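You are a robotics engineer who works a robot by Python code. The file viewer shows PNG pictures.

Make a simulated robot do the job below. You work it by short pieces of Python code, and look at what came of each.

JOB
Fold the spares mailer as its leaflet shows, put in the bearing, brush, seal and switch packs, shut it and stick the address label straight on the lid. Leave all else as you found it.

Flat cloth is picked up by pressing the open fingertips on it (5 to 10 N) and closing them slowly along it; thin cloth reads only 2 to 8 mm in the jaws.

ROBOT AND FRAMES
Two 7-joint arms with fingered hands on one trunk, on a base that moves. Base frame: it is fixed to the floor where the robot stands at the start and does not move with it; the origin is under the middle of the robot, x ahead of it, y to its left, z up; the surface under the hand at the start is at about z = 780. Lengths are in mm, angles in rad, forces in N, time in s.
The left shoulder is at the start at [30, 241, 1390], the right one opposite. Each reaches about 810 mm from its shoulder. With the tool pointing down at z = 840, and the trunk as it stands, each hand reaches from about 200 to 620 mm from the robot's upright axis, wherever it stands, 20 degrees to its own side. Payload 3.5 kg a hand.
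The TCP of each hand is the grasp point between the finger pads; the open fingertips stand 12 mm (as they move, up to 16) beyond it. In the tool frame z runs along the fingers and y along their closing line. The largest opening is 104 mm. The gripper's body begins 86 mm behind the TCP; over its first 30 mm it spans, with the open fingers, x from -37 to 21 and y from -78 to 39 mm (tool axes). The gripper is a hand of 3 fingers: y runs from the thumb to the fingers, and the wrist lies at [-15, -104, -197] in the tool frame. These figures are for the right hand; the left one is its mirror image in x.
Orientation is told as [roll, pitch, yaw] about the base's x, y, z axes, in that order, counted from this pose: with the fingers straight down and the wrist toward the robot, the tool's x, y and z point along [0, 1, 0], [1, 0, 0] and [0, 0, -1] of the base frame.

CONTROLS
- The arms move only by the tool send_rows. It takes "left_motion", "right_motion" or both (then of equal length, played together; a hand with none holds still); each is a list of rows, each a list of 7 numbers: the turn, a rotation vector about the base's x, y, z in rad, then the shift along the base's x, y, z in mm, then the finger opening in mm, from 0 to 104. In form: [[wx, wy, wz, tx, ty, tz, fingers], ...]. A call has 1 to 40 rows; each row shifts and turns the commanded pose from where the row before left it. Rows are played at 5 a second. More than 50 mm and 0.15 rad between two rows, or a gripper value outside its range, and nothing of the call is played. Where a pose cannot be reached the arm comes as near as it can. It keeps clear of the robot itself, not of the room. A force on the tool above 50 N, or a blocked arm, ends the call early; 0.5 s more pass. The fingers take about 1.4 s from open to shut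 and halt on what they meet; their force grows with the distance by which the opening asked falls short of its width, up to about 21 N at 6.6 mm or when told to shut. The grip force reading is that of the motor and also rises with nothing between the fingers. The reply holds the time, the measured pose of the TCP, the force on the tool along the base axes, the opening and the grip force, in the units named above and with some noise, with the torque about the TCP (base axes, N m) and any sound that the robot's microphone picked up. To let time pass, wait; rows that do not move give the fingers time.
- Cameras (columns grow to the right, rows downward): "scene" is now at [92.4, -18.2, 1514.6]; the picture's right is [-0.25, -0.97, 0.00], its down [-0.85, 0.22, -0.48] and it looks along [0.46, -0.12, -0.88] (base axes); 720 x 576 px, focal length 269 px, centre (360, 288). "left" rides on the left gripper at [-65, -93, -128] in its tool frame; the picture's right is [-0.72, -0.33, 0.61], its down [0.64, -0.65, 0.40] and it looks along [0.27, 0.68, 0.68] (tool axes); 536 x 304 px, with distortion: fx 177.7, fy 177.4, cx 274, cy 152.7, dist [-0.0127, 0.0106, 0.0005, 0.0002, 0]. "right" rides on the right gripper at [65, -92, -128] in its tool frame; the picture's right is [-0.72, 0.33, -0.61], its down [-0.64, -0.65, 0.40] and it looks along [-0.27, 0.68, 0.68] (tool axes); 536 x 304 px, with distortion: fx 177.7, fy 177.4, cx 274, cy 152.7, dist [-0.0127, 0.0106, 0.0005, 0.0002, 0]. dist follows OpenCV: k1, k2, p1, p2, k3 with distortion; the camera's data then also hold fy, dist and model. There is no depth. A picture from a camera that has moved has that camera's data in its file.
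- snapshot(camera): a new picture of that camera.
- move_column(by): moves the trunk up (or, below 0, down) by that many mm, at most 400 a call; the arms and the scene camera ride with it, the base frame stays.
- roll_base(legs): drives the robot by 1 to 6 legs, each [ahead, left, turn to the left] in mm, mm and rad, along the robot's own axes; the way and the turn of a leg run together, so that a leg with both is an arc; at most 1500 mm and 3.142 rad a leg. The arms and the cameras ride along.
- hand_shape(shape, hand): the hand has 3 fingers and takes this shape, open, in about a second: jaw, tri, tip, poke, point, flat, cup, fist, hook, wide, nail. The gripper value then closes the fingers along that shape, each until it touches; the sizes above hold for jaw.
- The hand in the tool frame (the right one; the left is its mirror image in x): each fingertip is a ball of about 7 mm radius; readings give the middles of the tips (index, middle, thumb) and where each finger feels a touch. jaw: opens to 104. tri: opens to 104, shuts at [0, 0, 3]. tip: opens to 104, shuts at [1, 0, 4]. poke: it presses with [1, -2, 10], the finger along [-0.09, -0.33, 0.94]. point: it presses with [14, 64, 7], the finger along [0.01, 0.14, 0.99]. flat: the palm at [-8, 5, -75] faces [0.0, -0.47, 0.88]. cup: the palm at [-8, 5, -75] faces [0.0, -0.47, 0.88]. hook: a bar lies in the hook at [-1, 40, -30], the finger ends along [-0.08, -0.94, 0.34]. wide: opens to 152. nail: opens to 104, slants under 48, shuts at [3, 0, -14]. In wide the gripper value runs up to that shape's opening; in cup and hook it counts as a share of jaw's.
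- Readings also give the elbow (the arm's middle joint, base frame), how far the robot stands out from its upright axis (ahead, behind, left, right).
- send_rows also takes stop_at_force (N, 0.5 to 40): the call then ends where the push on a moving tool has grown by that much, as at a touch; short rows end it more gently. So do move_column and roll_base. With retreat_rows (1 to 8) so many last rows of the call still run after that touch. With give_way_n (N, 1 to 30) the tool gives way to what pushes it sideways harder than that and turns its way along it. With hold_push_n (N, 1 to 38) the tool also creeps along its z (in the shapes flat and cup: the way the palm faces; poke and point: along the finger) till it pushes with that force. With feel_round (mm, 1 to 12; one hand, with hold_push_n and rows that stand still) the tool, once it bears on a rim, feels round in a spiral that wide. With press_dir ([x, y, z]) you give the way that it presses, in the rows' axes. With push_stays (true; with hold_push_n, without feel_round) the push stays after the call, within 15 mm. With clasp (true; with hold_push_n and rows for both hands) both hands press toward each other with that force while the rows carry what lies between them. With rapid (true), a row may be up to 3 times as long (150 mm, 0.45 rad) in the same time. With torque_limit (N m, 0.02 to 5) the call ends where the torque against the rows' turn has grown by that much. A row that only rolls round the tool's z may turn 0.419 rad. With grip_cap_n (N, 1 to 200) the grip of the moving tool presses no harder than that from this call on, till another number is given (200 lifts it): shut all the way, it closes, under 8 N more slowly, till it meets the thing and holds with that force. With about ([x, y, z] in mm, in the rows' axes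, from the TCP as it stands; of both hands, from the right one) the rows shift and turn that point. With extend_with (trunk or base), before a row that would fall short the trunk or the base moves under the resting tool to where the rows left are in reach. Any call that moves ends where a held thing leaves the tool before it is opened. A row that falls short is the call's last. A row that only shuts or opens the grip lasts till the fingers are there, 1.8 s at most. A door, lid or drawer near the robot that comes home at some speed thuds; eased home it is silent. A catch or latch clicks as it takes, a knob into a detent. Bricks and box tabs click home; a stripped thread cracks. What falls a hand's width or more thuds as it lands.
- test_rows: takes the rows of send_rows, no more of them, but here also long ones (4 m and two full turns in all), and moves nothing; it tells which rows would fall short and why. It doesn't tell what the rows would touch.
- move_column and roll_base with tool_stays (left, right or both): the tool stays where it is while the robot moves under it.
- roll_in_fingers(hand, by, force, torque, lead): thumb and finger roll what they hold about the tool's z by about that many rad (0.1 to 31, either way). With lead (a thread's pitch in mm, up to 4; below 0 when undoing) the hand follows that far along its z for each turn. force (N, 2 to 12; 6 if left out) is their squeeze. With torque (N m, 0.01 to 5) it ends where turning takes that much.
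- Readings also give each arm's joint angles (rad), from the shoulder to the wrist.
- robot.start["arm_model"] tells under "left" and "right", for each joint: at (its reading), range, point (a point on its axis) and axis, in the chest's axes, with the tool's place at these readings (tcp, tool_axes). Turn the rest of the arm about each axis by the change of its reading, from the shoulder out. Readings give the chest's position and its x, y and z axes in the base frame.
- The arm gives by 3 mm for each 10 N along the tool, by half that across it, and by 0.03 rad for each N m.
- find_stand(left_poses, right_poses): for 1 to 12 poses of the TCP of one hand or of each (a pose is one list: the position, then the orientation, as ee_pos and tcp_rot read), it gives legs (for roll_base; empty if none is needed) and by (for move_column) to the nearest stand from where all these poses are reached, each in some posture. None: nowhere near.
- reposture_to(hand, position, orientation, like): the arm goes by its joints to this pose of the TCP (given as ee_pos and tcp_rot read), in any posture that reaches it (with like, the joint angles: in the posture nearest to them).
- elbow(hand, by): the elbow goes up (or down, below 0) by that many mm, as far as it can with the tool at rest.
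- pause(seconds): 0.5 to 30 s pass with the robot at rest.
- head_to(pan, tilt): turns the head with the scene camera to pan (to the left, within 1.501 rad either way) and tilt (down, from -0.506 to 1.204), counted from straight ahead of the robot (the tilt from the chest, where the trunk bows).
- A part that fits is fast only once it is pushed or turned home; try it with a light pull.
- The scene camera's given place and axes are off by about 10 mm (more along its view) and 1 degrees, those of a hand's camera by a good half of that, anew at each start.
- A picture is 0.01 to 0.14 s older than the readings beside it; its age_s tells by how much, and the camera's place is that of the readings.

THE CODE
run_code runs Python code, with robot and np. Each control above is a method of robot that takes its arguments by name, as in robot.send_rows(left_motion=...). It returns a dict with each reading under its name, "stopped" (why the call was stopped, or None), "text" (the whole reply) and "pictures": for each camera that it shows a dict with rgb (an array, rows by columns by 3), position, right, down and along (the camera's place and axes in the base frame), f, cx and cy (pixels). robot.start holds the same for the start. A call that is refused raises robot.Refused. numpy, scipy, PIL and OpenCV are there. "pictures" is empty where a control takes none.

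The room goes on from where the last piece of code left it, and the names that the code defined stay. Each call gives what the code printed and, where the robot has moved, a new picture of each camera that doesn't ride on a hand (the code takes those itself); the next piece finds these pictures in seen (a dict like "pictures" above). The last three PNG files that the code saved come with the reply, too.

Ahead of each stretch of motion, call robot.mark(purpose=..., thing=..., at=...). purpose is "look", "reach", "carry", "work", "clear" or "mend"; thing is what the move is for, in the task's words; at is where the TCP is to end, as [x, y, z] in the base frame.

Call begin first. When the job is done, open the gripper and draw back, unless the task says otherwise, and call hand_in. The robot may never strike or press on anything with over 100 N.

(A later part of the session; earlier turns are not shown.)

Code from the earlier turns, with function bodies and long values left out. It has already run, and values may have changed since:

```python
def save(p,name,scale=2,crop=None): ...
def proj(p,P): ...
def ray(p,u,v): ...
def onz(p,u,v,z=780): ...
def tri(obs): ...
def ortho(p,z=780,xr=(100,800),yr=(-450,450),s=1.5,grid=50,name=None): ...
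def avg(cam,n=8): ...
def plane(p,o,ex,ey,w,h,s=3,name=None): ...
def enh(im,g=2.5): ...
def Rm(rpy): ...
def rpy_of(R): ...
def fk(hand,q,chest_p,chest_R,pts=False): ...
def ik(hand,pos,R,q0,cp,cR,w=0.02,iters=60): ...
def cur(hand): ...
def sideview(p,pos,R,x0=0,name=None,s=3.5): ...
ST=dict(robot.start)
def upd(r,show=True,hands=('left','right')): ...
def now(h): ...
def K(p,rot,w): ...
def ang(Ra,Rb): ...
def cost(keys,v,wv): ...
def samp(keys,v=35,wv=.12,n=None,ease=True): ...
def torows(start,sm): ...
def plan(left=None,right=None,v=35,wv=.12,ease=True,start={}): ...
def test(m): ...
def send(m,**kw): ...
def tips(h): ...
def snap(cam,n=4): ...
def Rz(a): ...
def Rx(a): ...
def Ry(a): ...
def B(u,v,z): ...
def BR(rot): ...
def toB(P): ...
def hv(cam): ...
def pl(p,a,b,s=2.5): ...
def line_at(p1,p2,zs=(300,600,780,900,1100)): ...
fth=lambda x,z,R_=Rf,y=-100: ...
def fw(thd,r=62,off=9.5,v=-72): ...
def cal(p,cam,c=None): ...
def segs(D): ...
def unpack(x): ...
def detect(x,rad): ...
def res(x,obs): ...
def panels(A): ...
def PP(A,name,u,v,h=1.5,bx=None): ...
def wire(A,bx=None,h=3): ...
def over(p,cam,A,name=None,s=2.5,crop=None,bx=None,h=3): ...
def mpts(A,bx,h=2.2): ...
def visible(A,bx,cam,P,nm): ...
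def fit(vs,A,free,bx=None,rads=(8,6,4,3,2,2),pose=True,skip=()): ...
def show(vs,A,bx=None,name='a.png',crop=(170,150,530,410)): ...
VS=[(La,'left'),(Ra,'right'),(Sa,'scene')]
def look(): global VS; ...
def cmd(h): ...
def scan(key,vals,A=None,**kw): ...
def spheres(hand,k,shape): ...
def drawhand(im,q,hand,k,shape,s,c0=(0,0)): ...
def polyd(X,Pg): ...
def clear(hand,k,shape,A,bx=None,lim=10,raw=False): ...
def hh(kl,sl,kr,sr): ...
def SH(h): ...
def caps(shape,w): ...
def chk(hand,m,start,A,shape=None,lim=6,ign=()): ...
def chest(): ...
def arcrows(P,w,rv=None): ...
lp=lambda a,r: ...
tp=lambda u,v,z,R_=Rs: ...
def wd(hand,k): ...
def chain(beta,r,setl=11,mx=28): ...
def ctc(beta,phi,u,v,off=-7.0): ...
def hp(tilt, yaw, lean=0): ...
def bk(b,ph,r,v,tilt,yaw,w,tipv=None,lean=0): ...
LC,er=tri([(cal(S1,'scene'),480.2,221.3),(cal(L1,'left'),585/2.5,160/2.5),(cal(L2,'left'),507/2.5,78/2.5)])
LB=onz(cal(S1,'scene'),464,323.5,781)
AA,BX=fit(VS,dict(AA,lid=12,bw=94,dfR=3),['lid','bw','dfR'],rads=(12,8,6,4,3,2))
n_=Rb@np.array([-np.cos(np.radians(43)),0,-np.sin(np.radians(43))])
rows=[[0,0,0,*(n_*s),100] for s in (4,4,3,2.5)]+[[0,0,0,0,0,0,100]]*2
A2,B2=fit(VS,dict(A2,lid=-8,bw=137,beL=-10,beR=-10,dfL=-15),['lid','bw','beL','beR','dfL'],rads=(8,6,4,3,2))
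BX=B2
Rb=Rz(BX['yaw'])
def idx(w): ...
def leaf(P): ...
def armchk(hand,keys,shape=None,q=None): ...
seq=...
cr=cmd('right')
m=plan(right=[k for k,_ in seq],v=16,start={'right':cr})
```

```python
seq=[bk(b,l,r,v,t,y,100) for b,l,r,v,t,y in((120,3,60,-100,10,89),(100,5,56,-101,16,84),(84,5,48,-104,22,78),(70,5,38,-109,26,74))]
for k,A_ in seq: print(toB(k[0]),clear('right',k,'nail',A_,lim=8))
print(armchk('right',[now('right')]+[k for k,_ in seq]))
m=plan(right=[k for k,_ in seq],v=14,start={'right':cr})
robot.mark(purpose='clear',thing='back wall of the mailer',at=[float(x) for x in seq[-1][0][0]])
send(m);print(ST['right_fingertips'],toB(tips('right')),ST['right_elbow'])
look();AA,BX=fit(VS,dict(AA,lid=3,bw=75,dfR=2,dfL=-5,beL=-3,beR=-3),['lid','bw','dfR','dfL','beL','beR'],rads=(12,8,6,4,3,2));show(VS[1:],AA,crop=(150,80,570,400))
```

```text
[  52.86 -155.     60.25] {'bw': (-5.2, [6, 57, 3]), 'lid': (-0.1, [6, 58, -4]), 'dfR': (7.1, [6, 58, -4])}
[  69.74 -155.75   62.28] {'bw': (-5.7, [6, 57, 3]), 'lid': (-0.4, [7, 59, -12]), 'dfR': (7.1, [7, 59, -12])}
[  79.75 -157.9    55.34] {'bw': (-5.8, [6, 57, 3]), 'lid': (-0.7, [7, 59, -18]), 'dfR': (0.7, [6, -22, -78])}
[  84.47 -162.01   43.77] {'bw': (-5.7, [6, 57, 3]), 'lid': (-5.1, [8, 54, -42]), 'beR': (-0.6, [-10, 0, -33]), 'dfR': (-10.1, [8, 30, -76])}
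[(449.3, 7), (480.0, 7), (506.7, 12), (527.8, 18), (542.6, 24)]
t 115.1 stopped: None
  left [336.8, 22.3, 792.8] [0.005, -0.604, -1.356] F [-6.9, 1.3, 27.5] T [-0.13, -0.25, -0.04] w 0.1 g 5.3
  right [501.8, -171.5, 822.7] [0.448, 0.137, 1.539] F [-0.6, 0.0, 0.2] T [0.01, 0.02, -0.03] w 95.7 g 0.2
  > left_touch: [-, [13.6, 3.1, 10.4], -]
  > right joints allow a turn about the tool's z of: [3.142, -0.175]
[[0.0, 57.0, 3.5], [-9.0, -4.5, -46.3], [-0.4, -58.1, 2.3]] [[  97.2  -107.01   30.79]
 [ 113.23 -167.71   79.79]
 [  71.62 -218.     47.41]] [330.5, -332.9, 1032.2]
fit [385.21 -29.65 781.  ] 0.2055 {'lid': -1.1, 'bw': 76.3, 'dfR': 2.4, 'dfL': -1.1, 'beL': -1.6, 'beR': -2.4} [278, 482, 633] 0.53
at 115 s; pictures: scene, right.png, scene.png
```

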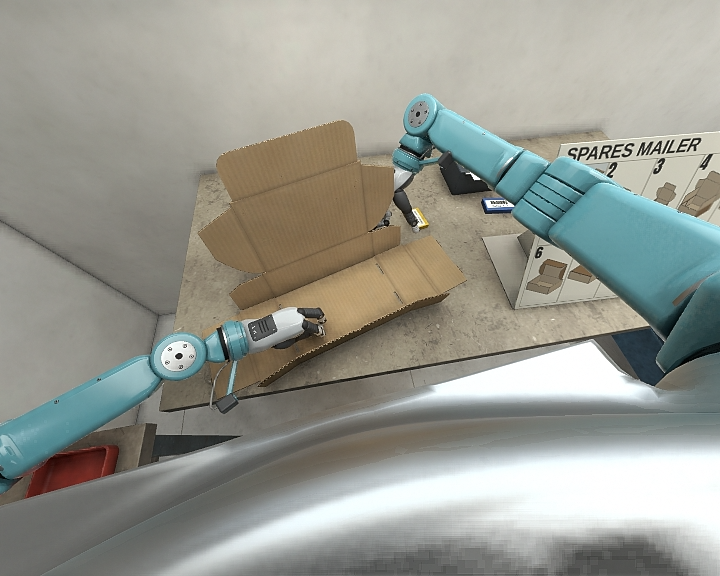

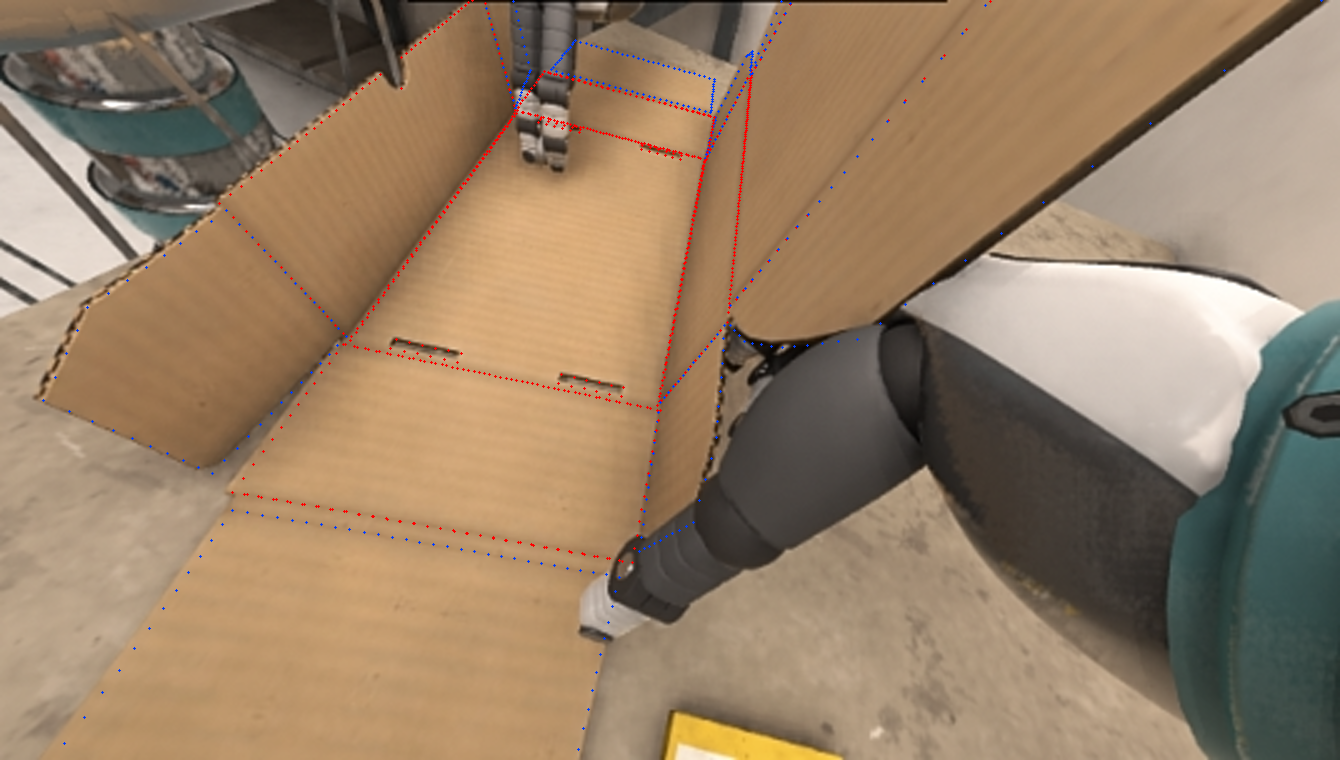

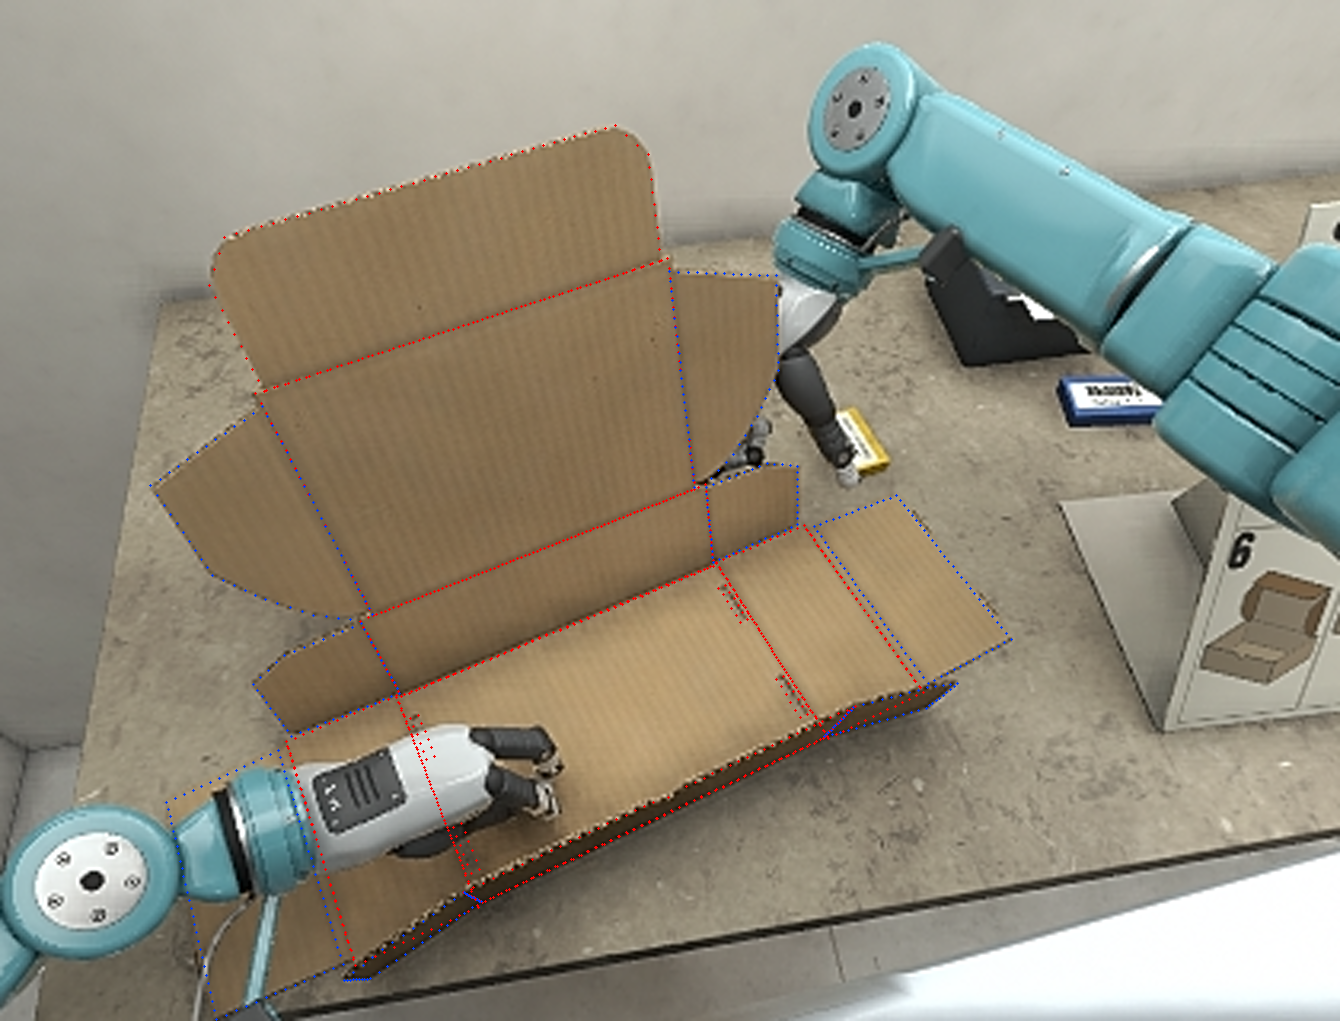

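```python
Rb=Rz(BX['yaw'])
def ek(name,e,wall,lev,h,R_,tipv,w,off=-7.5):
    s=1 if name[2]=='L' else -1;A_=dict(AA,**{name:e,('bw' if name[0]=='b' else 'fw'):wall})
    c=PP(A_,name,(76.3+h)*(1 if name[0]=='b' else -1),s*(117.5+lev),off);return K(c-R_@np.array(tipv),R_,w),A_
iv=[0.5,57,3.3]
R1_=hp(24,58);seq=[(K(B(100,-138,33)-R1_@iv,R1_,100),AA)]
for e,wl,t,y in ((0,77,20,38),(25,82,12,28),(50,83,5,32),(75,80,0,40),(100,77,0,48),(120,74,0,54),(138,72,0,58)): seq.append(ek('beR',e,wl,53,34,hp(t,y),iv,100))
for k,A_ in seq: print(toB(k[0]+k[1]@iv),clear('right',k,'nail',A_,lim=5),hh(now('left'),'jaw',k,'nail'))
print(armchk('right',[k for k,_ in seq]))
m=plan(right=[k for k,_ in seq],v=22,wv=.14);test(m)
```

```text
[ 100. -138.   33.] {'beR': (1.8, [6, 57, 3]), 'dfR': (-10.0, [6, 14, -86])} 200.2
[  92.72 -170.5    32.6 ] {'beR': (-2.8, [6, 57, 3]), 'dfR': (2.3, [8, 30, -76])} 223.2
[  66.93 -169.34   37.15] {'beR': (-3.9, [6, 57, 3])} 209.5
[  45.89 -158.46   39.49] {'beR': (-7.4, [8, 58, -24])} 190.2
[  34.08 -139.91   43.47] {'beR': (-8.1, [8, 58, -24])} 168.7
[  31.57 -117.16   46.72] {'beR': (-4.8, [7, 59, -12])} 146.5
[ 37.22 -98.79  48.07] {'beR': (-1.0, [7, 59, -12])} 131.5
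[ 46.72 -84.14  46.86] {'beR': (1.9, [6, 57, 3])} 122.4
[(502.8, -3), (439.1, -3), (365.2, 31), (333.0, 47), (322.8, 53), (331.0, 51), (344.9, 47), (360.2, 43)]
13 rows: every row is in reach
right fingertips at the last pose, as now bent (base frame): [[447.0, -105.0, 830.0], [435.0, -164.0, 880.0], [408.0, -212.0, 831.0]]
at 115 s; pictures: scene
```

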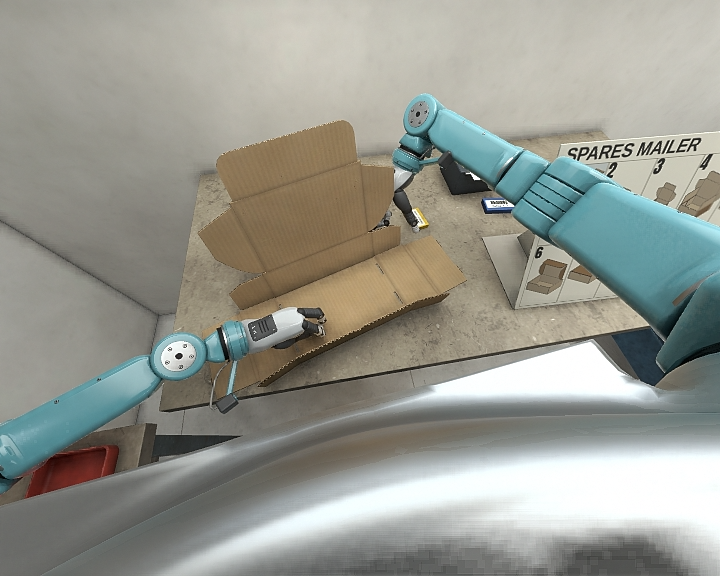

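```python
def raise_el(hand,by,q=None):
    q=np.array(ST[hand+'_joint angles']) if q is None else q.copy();p0,R0_,P,A=fk(hand,q,*chest(),True);z0=P[3][2]
    for i in range(200):
        p,Rt,P,A=fk(hand,q,*chest(),True)
        if abs(P[3][2]-z0-by)<3: break
        J=np.vstack([np.cross(A,p-P).T/300,A.T]);n=np.linalg.svd(J)[2][-1]
        dz=fk(hand,q+n*1e-3,*chest(),True)[2][3][2]-P[3][2]
        q=ik(hand,p0,R0_,q+n*.03*np.sign(dz)*np.sign(z0+by-P[3][2]),*chest())[0]
    return q,P[3]
for by in (-35,60,100,140):
    q_,E=raise_el('right',by);print(by,E.round(),q_,armchk('right',[now('right')]+[k for k,_ in seq],q=q_))
```

```text
-35 [ 322. -301. 1002.] [ 1.05  0.24 -0.49  0.9   1.16 -1.88 -1.01] [(547.2, 53), (502.8, 23), (439.1, 14), (365.2, 41), (333.0, 50), (322.8, 53), (331.0, 59), (344.9, 57), (360.2, 56)]
60 [ 348. -349. 1093.] [ 1.47  0.46 -1.67  0.9   2.18 -1.39 -1.06] [(547.2, 26), (502.8, 2), (439.1, 5), (365.2, 35), (333.0, 49), (322.8, 53), (331.0, 53), (344.9, 51), (360.2, 49)]
100 [ 361. -336. 1132.] [ 1.66  0.4  -2.14  0.9   2.6  -1.26 -1.2 ] [(547.2, 47), (502.8, 33), (439.1, 33), (365.2, 41), (333.0, 50), (322.8, 53), (331.0, 56), (344.9, 57), (360.2, 57)]
140 [ 368. -318. 1154.] [ 1.74  0.34 -2.37  0.9   2.83 -1.22 -1.3 ] [(547.2, 63), (502.8, 50), (439.1, 33), (365.2, 41), (333.0, 50), (322.8, 53), (331.0, 56), (344.9, 57), (360.2, 58)]
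at 115 s; pictures: none, as the robot has not moved
```

```python
robot.mark(purpose='reach',thing='back right ear of the mailer',at=[float(x) for x in seq[1][0][0]])
upd(robot.elbow(hand='right',by=100),hands=('right',));print(ST['right_elbow'],ST['right_joint angles'])
ac=armchk('right',[k for k,_ in seq]);print(ac)
m=plan(right=[k for k,_ in seq],v=22,wv=.14);m['right_motion']+=[[0,0,0,0,0,0,100]]*2;t=robot.test_rows(**m)['text'];print(t)
if min(a[1] for a in ac)>20 and 'short' not in t:
    robot.mark(purpose='work',thing='back right ear of the mailer',at=[float(x) for x in seq[-1][0][0]])
    send(m);print(ST['right_fingertips'],toB(tips('right')),ST['right_elbow'])
    look();A2,BX=fit(VS,dict(AA,bw=72,beR=132),['bw','beR','lid'],rads=(12,8,6,4,3,2));show(VS[1:],A2,crop=(150,80,570,400))
```

```text
t 116.9 stopped: None
  right [502.0, -171.4, 822.9] [0.448, 0.137, 1.539] F [-0.1, -0.3, 0.3] T [0.01, 0.04, 0.0] w 96.4 g 0.1
  > left_touch: [-, [12.9, 3.1, 9.7], -]
[361.1, -332.9, 1132.4] [1.656, 0.393, -2.149, 0.892, 2.606, -1.26, -1.213]
[(505.4, 35), (441.9, 34), (368.0, 41), (336.1, 50), (325.9, 53), (334.1, 57), (347.8, 58), (362.9, 58)]
every row is in reach
right fingertips at the last pose, as now bent (base frame): [[447.0, -105.0, 829.0], [435.0, -164.0, 879.0], [408.0, -212.0, 831.0]]
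t 120.2 stopped: None
  left [337.0, 22.2, 792.8] [0.005, -0.6, -1.354] F [-6.1, 2.0, 26.4] T [-0.13, -0.22, -0.02] w 0.1 g 4.9
  right [428.7, -156.6, 831.4] [0.001, 0.002, 1.219] F [-0.7, -1.0, -0.4] T [-0.02, 0.0, -0.03] w 98.1 g 0.0
  > left_mean force: [-5.47, 1.63, 27.6]
  > left_touch: [-, [13.2, 3.0, 9.7], -]
  > right_mean force: [0.14, -0.91, 0.33]
  > right_touch: [[-4.6, 65.1, 5.8], -, -]
  > right joints allow a turn about the tool's z of: [0.0, 0.0]
[[0.1, 58.6, 2.9], [-9.0, -4.5, -46.3], [-0.4, -58.1, 2.3]] [[  47.57  -83.37   47.38]
 [  22.02 -141.68   96.7 ]
 [ -13.72 -182.68   48.22]] [279.0, -469.8, 1159.3]
fit [385.3  -30.12 781.  ] 0.2063 {'bw': 68.4, 'beR': 138.0, 'lid': 2.6} [287, 430, 579] 0.71
at 120 s; pictures: scene, right.png, scene.png
```

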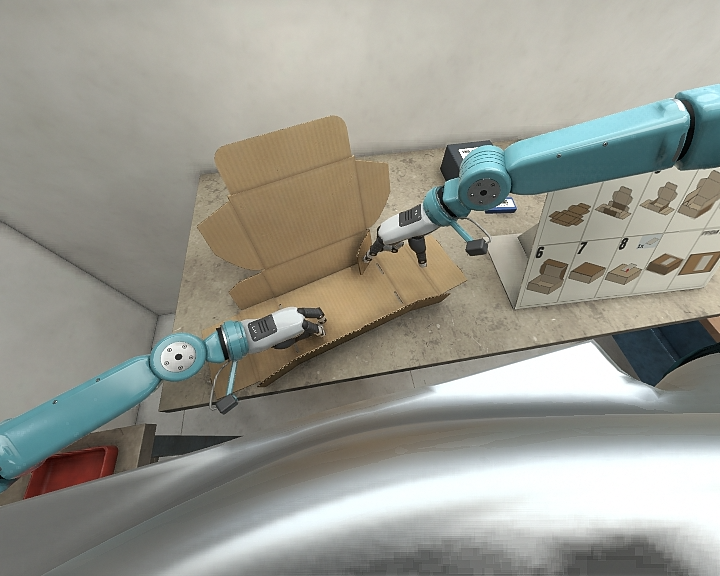

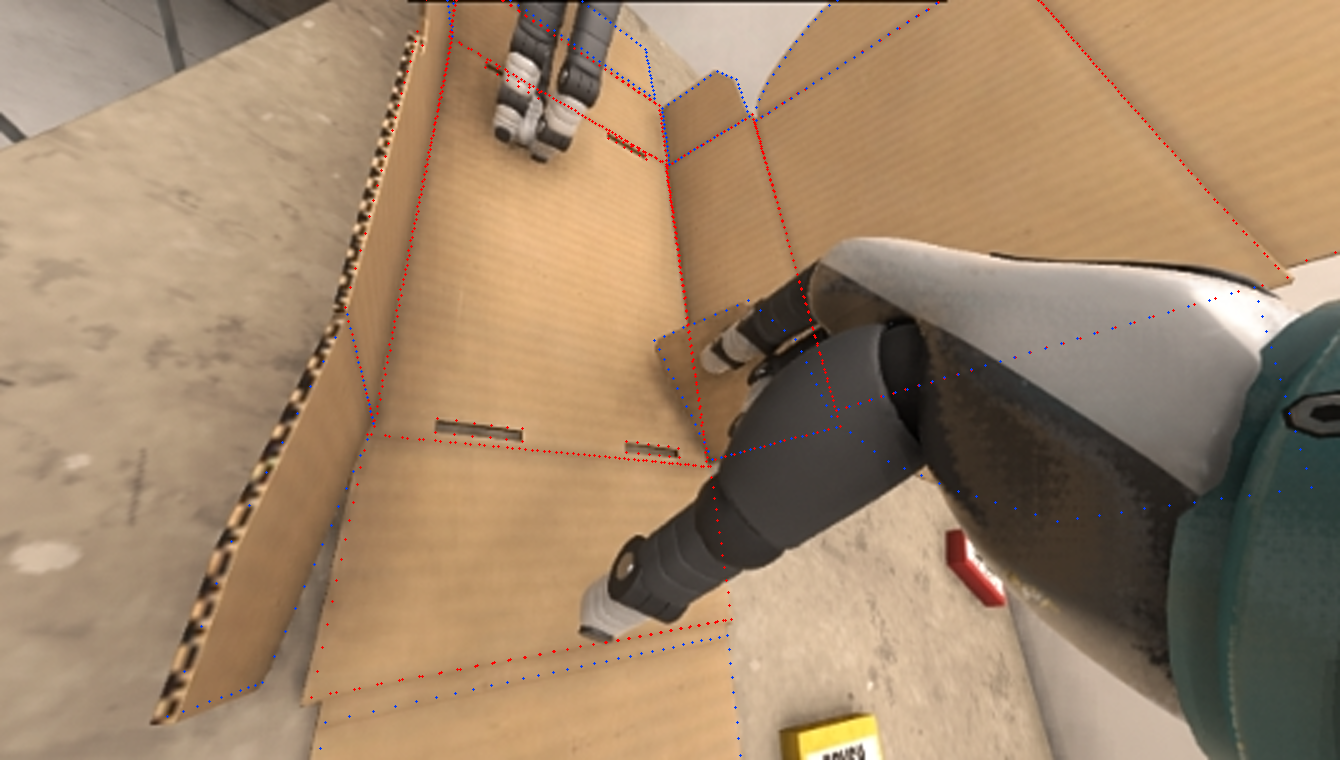

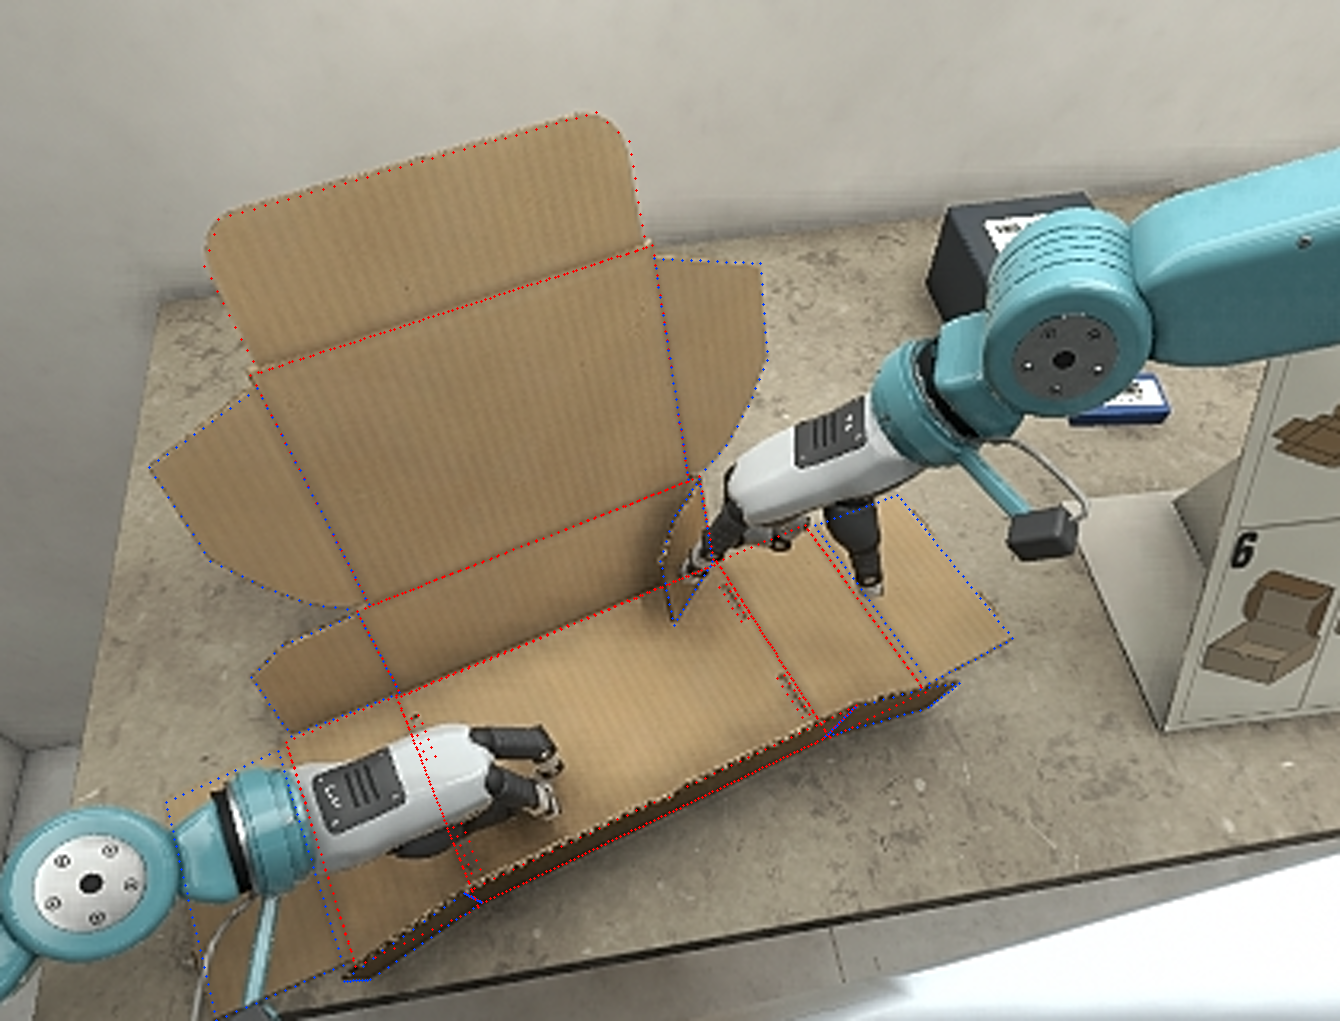

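```python
Rb=Rz(BX['yaw']);iv=[0.3,58.3,3]
def tk_(u,v,z,R_,w=100,t=None): return K(B(u,v,z)-R_@np.array(iv if t is None else t),R_,w)
keys=[ek('beR',151,67,53,34,hp(0,62),iv,100)[0],ek('beR',151.5,67,53,34,hp(0,62),iv,100)[0],ek('beR',125,72,53,36,hp(0,60),iv,100)[0],ek('beR',92,76,53,40,hp(0,60),iv,100)[0],
 tk_(15,-150,72,hp(0,60)),tk_(-45,-165,92,hp(0,60)),tk_(-95,-170,90,hp(0,60)),tk_(-115,-170,68,hp(0,60)),tk_(-113,-170,42,hp(0,60))]
A_=dict(AA,beR=88)
for k in keys[4:]: print(toB(k[0]+k[1]@iv),clear('right',k,'nail',A_,lim=8))
print(armchk('right',keys))
m1=plan(right=keys[:2],v=7);m2=plan(right=keys[2:],v=30,start={'right':keys[1]});m={'right_motion':m1['right_motion']+[[0,0,0,0,0,0,100]]+m2['right_motion']};test(m)
chk('right',m2,keys[1],A_,ign=('beR',))
robot.mark(purpose='work',thing='right ears of the mailer',at=[float(x) for x in keys[-1][0]])
send(m);print(toB(tips('right')),ST['right_elbow'])
look();AA,BX=fit(VS,dict(AA,bw=76,beR=88),['bw','beR','lid','fw','feR'],rads=(12,8,6,4,3,2));show(VS[1:],AA,crop=(150,80,570,400))
```

```text
[  15. -150.   72.] {}
[ -45. -165.   92.] {}
[ -95. -170.   90.] {}
[-115. -170.   68.] {}
[-113. -170.   42.] {}
[(378.6, 42), (378.9, 42), (360.7, 42), (363.3, 26), (350.6, 14), (303.5, 47), (270.9, 52), (266.8, 52), (280.4, 42)]
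16 rows: every row is in reach
right fingertips at the last pose, as now bent (base frame): [[308.0, -221.0, 824.0], [298.0, -282.0, 874.0], [272.0, -331.0, 825.0]]
t 124.5 stopped: None
  left [337.1, 22.2, 792.8] [0.005, -0.6, -1.354] F [-4.7, 2.3, 26.7] T [-0.12, -0.26, 0.0] w 0.1 g 4.6
  right [290.8, -276.3, 827.0] [0.0, -0.003, 1.258] F [-1.0, 0.1, 0.1] T [-0.03, -0.04, -0.01] w 92.7 g 0.1
  > left_touch: [-, [13.0, 2.0, 10.2], -]
  > right joints allow a turn about the tool's z of: [0.349, -3.665]
[[-115.16 -172.62   43.57]
 [-137.41 -230.1    92.29]
 [-171.39 -272.25   43.53]] [86.8, -542.7, 1149.9]
fit [386.19 -29.46 781.  ] 0.205 {'bw': 64.5, 'beR': 90.8, 'lid': 1.8, 'fw': 78.6, 'feR': -8.9} [276, 366, 580] 0.77
at 133 s; pictures: scene, right.png, scene.png
```

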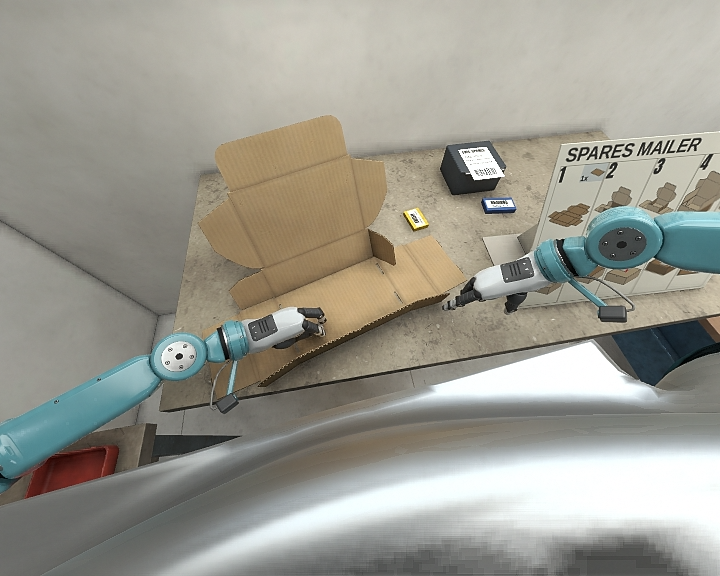

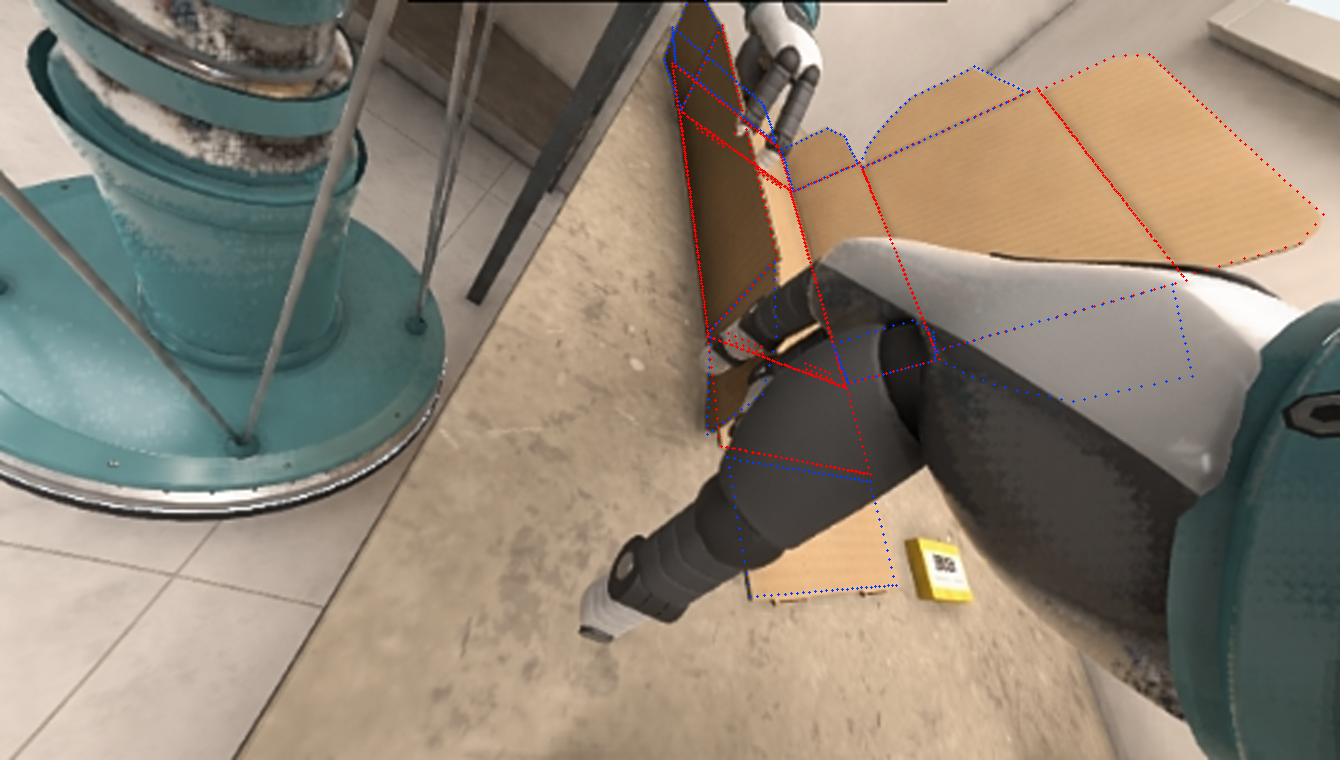

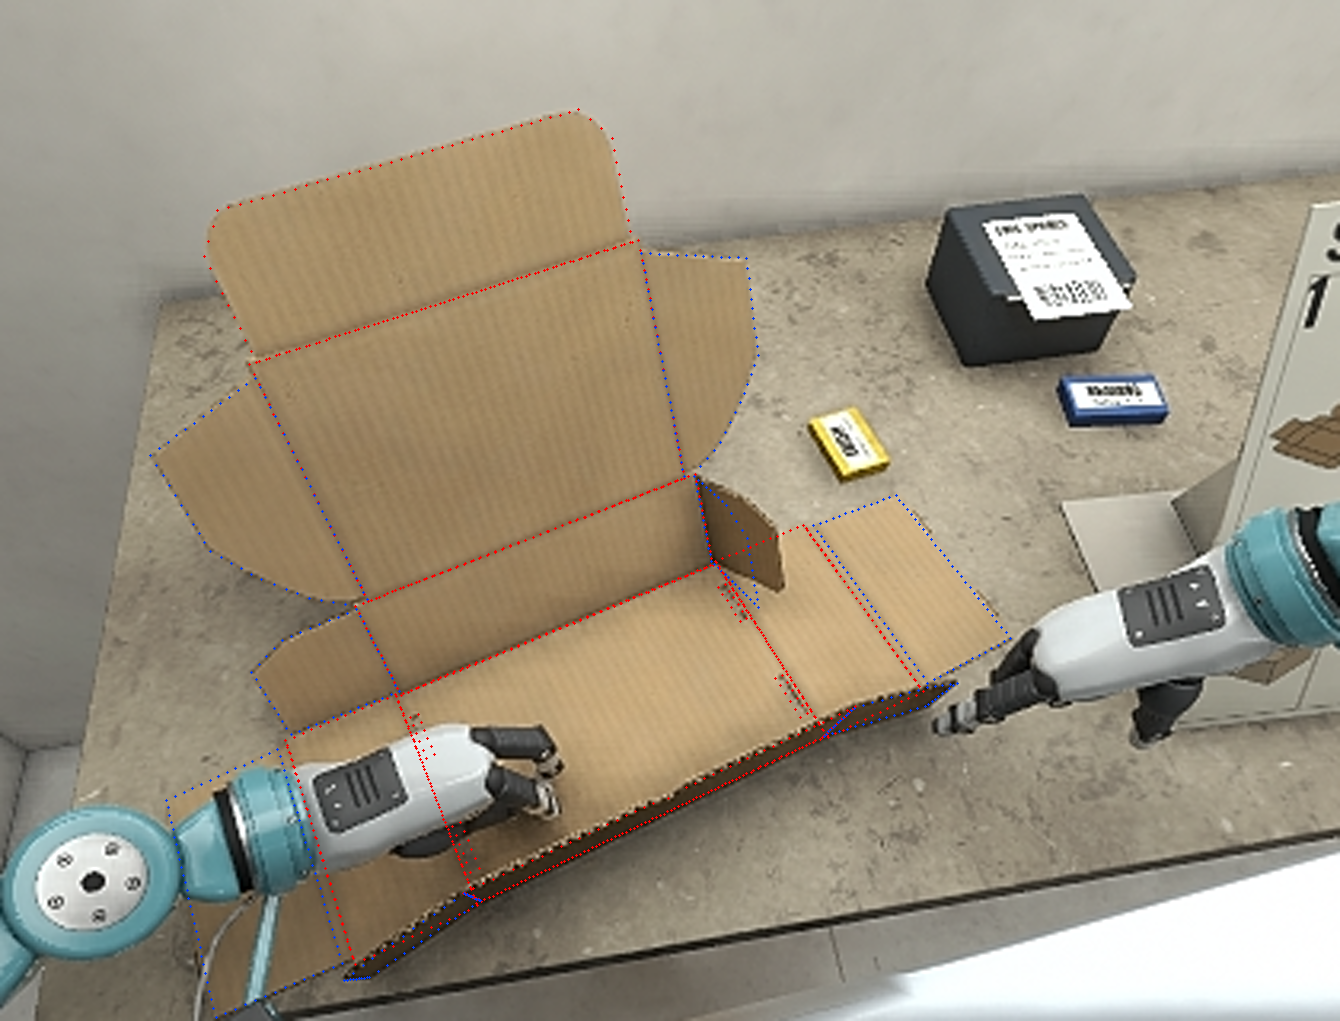

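```python
scan('beR',(60,68,76))
AA,BX=fit(VS,dict(AA,beR=68),['bw','beR','lid','fw','feR'],rads=(6,4,3,2));over(VS[2][0],'scene',AA,'scene.png',8,(320,200,480,330))
```

```text
fit [386.18 -29.43 781.  ] 0.2049 {'beR': 61.3} [273, 365, 574] 0.78
fit [386.18 -29.43 781.  ] 0.2049 {'beR': 73.8} [271, 365, 586] 0.77
fit [386.17 -29.43 781.  ] 0.2049 {'beR': 73.7} [270, 364, 587] 0.77
fit [386.16 -29.44 781.  ] 0.2046 {'bw': 64.5, 'beR': 73.8, 'lid': 1.7, 'fw': 78.6, 'feR': -8.8} [274, 366, 584] 0.76
at 133 s; pictures: scene.png
```

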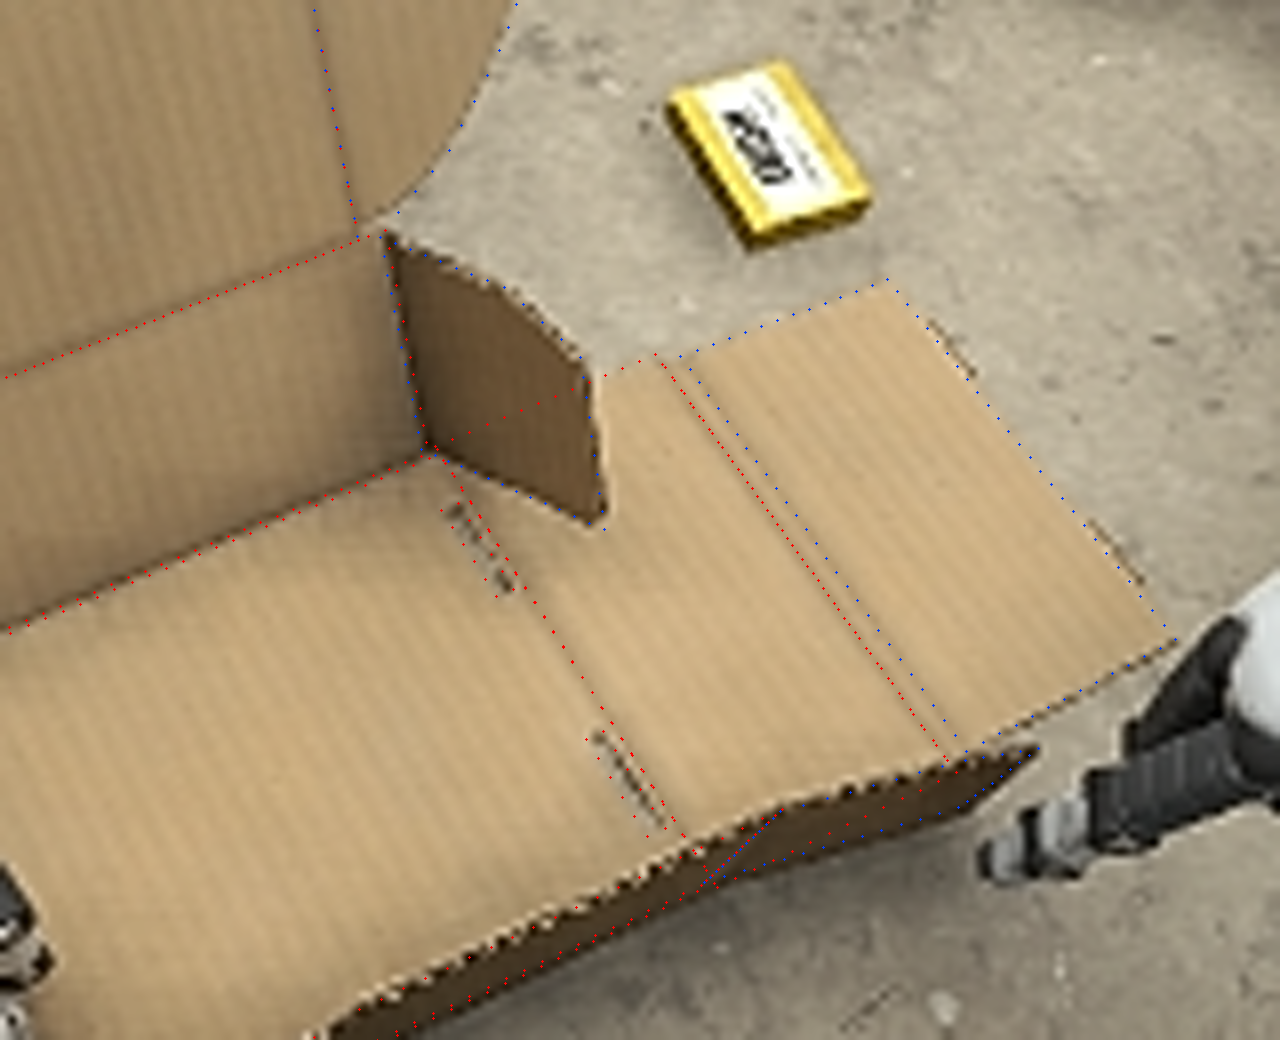

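```python
Rb=Rz(BX['yaw']);iv=[0.3,57,3]
seq=[ek('feR',e,wl,54,h,hp(0,y),iv,100,off=-8) for e,wl,h,y in ((-9,79,26,60),(15,82,23,60),(40,83,21,60),(65,82,20,61),(90,79,20,63),(115,77,20,65),(137,75,20,67))]
for k,A_ in seq: print(toB(k[0]+k[1]@iv),clear('right',k,'nail',A_,lim=5),hh(now('left'),'jaw',k,'nail'))
print(armchk('right',[k for k,_ in seq]))
m=plan(right=[k for k,_ in seq],v=18);m['right_motion']+=[[0,0,0,0,0,0,100]]*3;test(m)
robot.mark(purpose='work',thing='front right ear of the mailer',at=[float(x) for x in seq[-1][0][0]])
send(m);print(toB(tips('right')),ST['right_elbow'])
look();A2,BX=fit(VS,dict(AA,fw=75,feR=135),['fw','feR','bw'],rads=(8,6,4,3,2));show(VS,A2,crop=(150,80,570,400))
```

```text
[ -98.76 -169.35   23.62] {'feR': (-1.4, [8, 57, -37])} 205.7
[ -74.75 -172.12   24.94] {'feR': (-1.0, [8, 57, -37])} 200.9
[ -51.63 -164.97   25.69] {'feR': (-2.1, [8, 57, -37])} 189.0
[ -34.59 -148.93   27.56] {'feR': (-3.9, [8, 57, -37])} 171.1
[ -27.11 -127.     31.44] {'feR': (-4.6, [7, 59, -12])} 149.1
[ -29.2  -103.29   32.9 ] {'feR': (-4.7, [7, 59, -12])} 125.8
[-39.19 -84.49  32.15] {'feR': (-4.2, [6, 57, 3])} 108.6
[(299.6, 40), (315.6, 35), (327.1, 21), (333.1, 18), (332.4, 31), (326.1, 50), (317.2, 63)]
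14 rows: every row is in reach
right fingertips at the last pose, as now bent (base frame): [[365.0, -120.0, 813.0], [362.0, -181.0, 863.0], [342.0, -232.0, 814.0]]
t 139.2 stopped: None
  left [337.0, 21.7, 791.5] [0.005, -0.6, -1.354] F [-5.2, 1.4, 27.4] T [-0.11, -0.24, 0.01] w 0.1 g 4.8
  right [354.3, -177.6, 817.5] [-0.001, 0.005, 1.369] F [0.8, 0.1, 0.0] T [0.05, 0.02, -0.03] w 89.6 g 0.1
  > left_mean force: [-5.17, 1.82, 26.91]
  > left_touch: [-, [12.6, 3.4, 10.2], -]
  > right_mean force: [0.6, -0.45, 0.31]
  > right_touch: [[9.3, 50.0, -10.1], -, -]
  > right joints allow a turn about the tool's z of: [0.0, -3.84]
[[ -43.45  -96.11   31.07]
 [ -54.77 -146.05   82.83]
 [ -83.91 -192.13   34.49]] [230.1, -500.0, 1139.2]
fit [386.03 -29.76 781.  ] 0.2071 {'fw': 72.5, 'feR': 129.1, 'bw': 64.2} [232, 413, 585] 0.76
at 148 s; pictures: scene, left.png, right.png, scene.png
```

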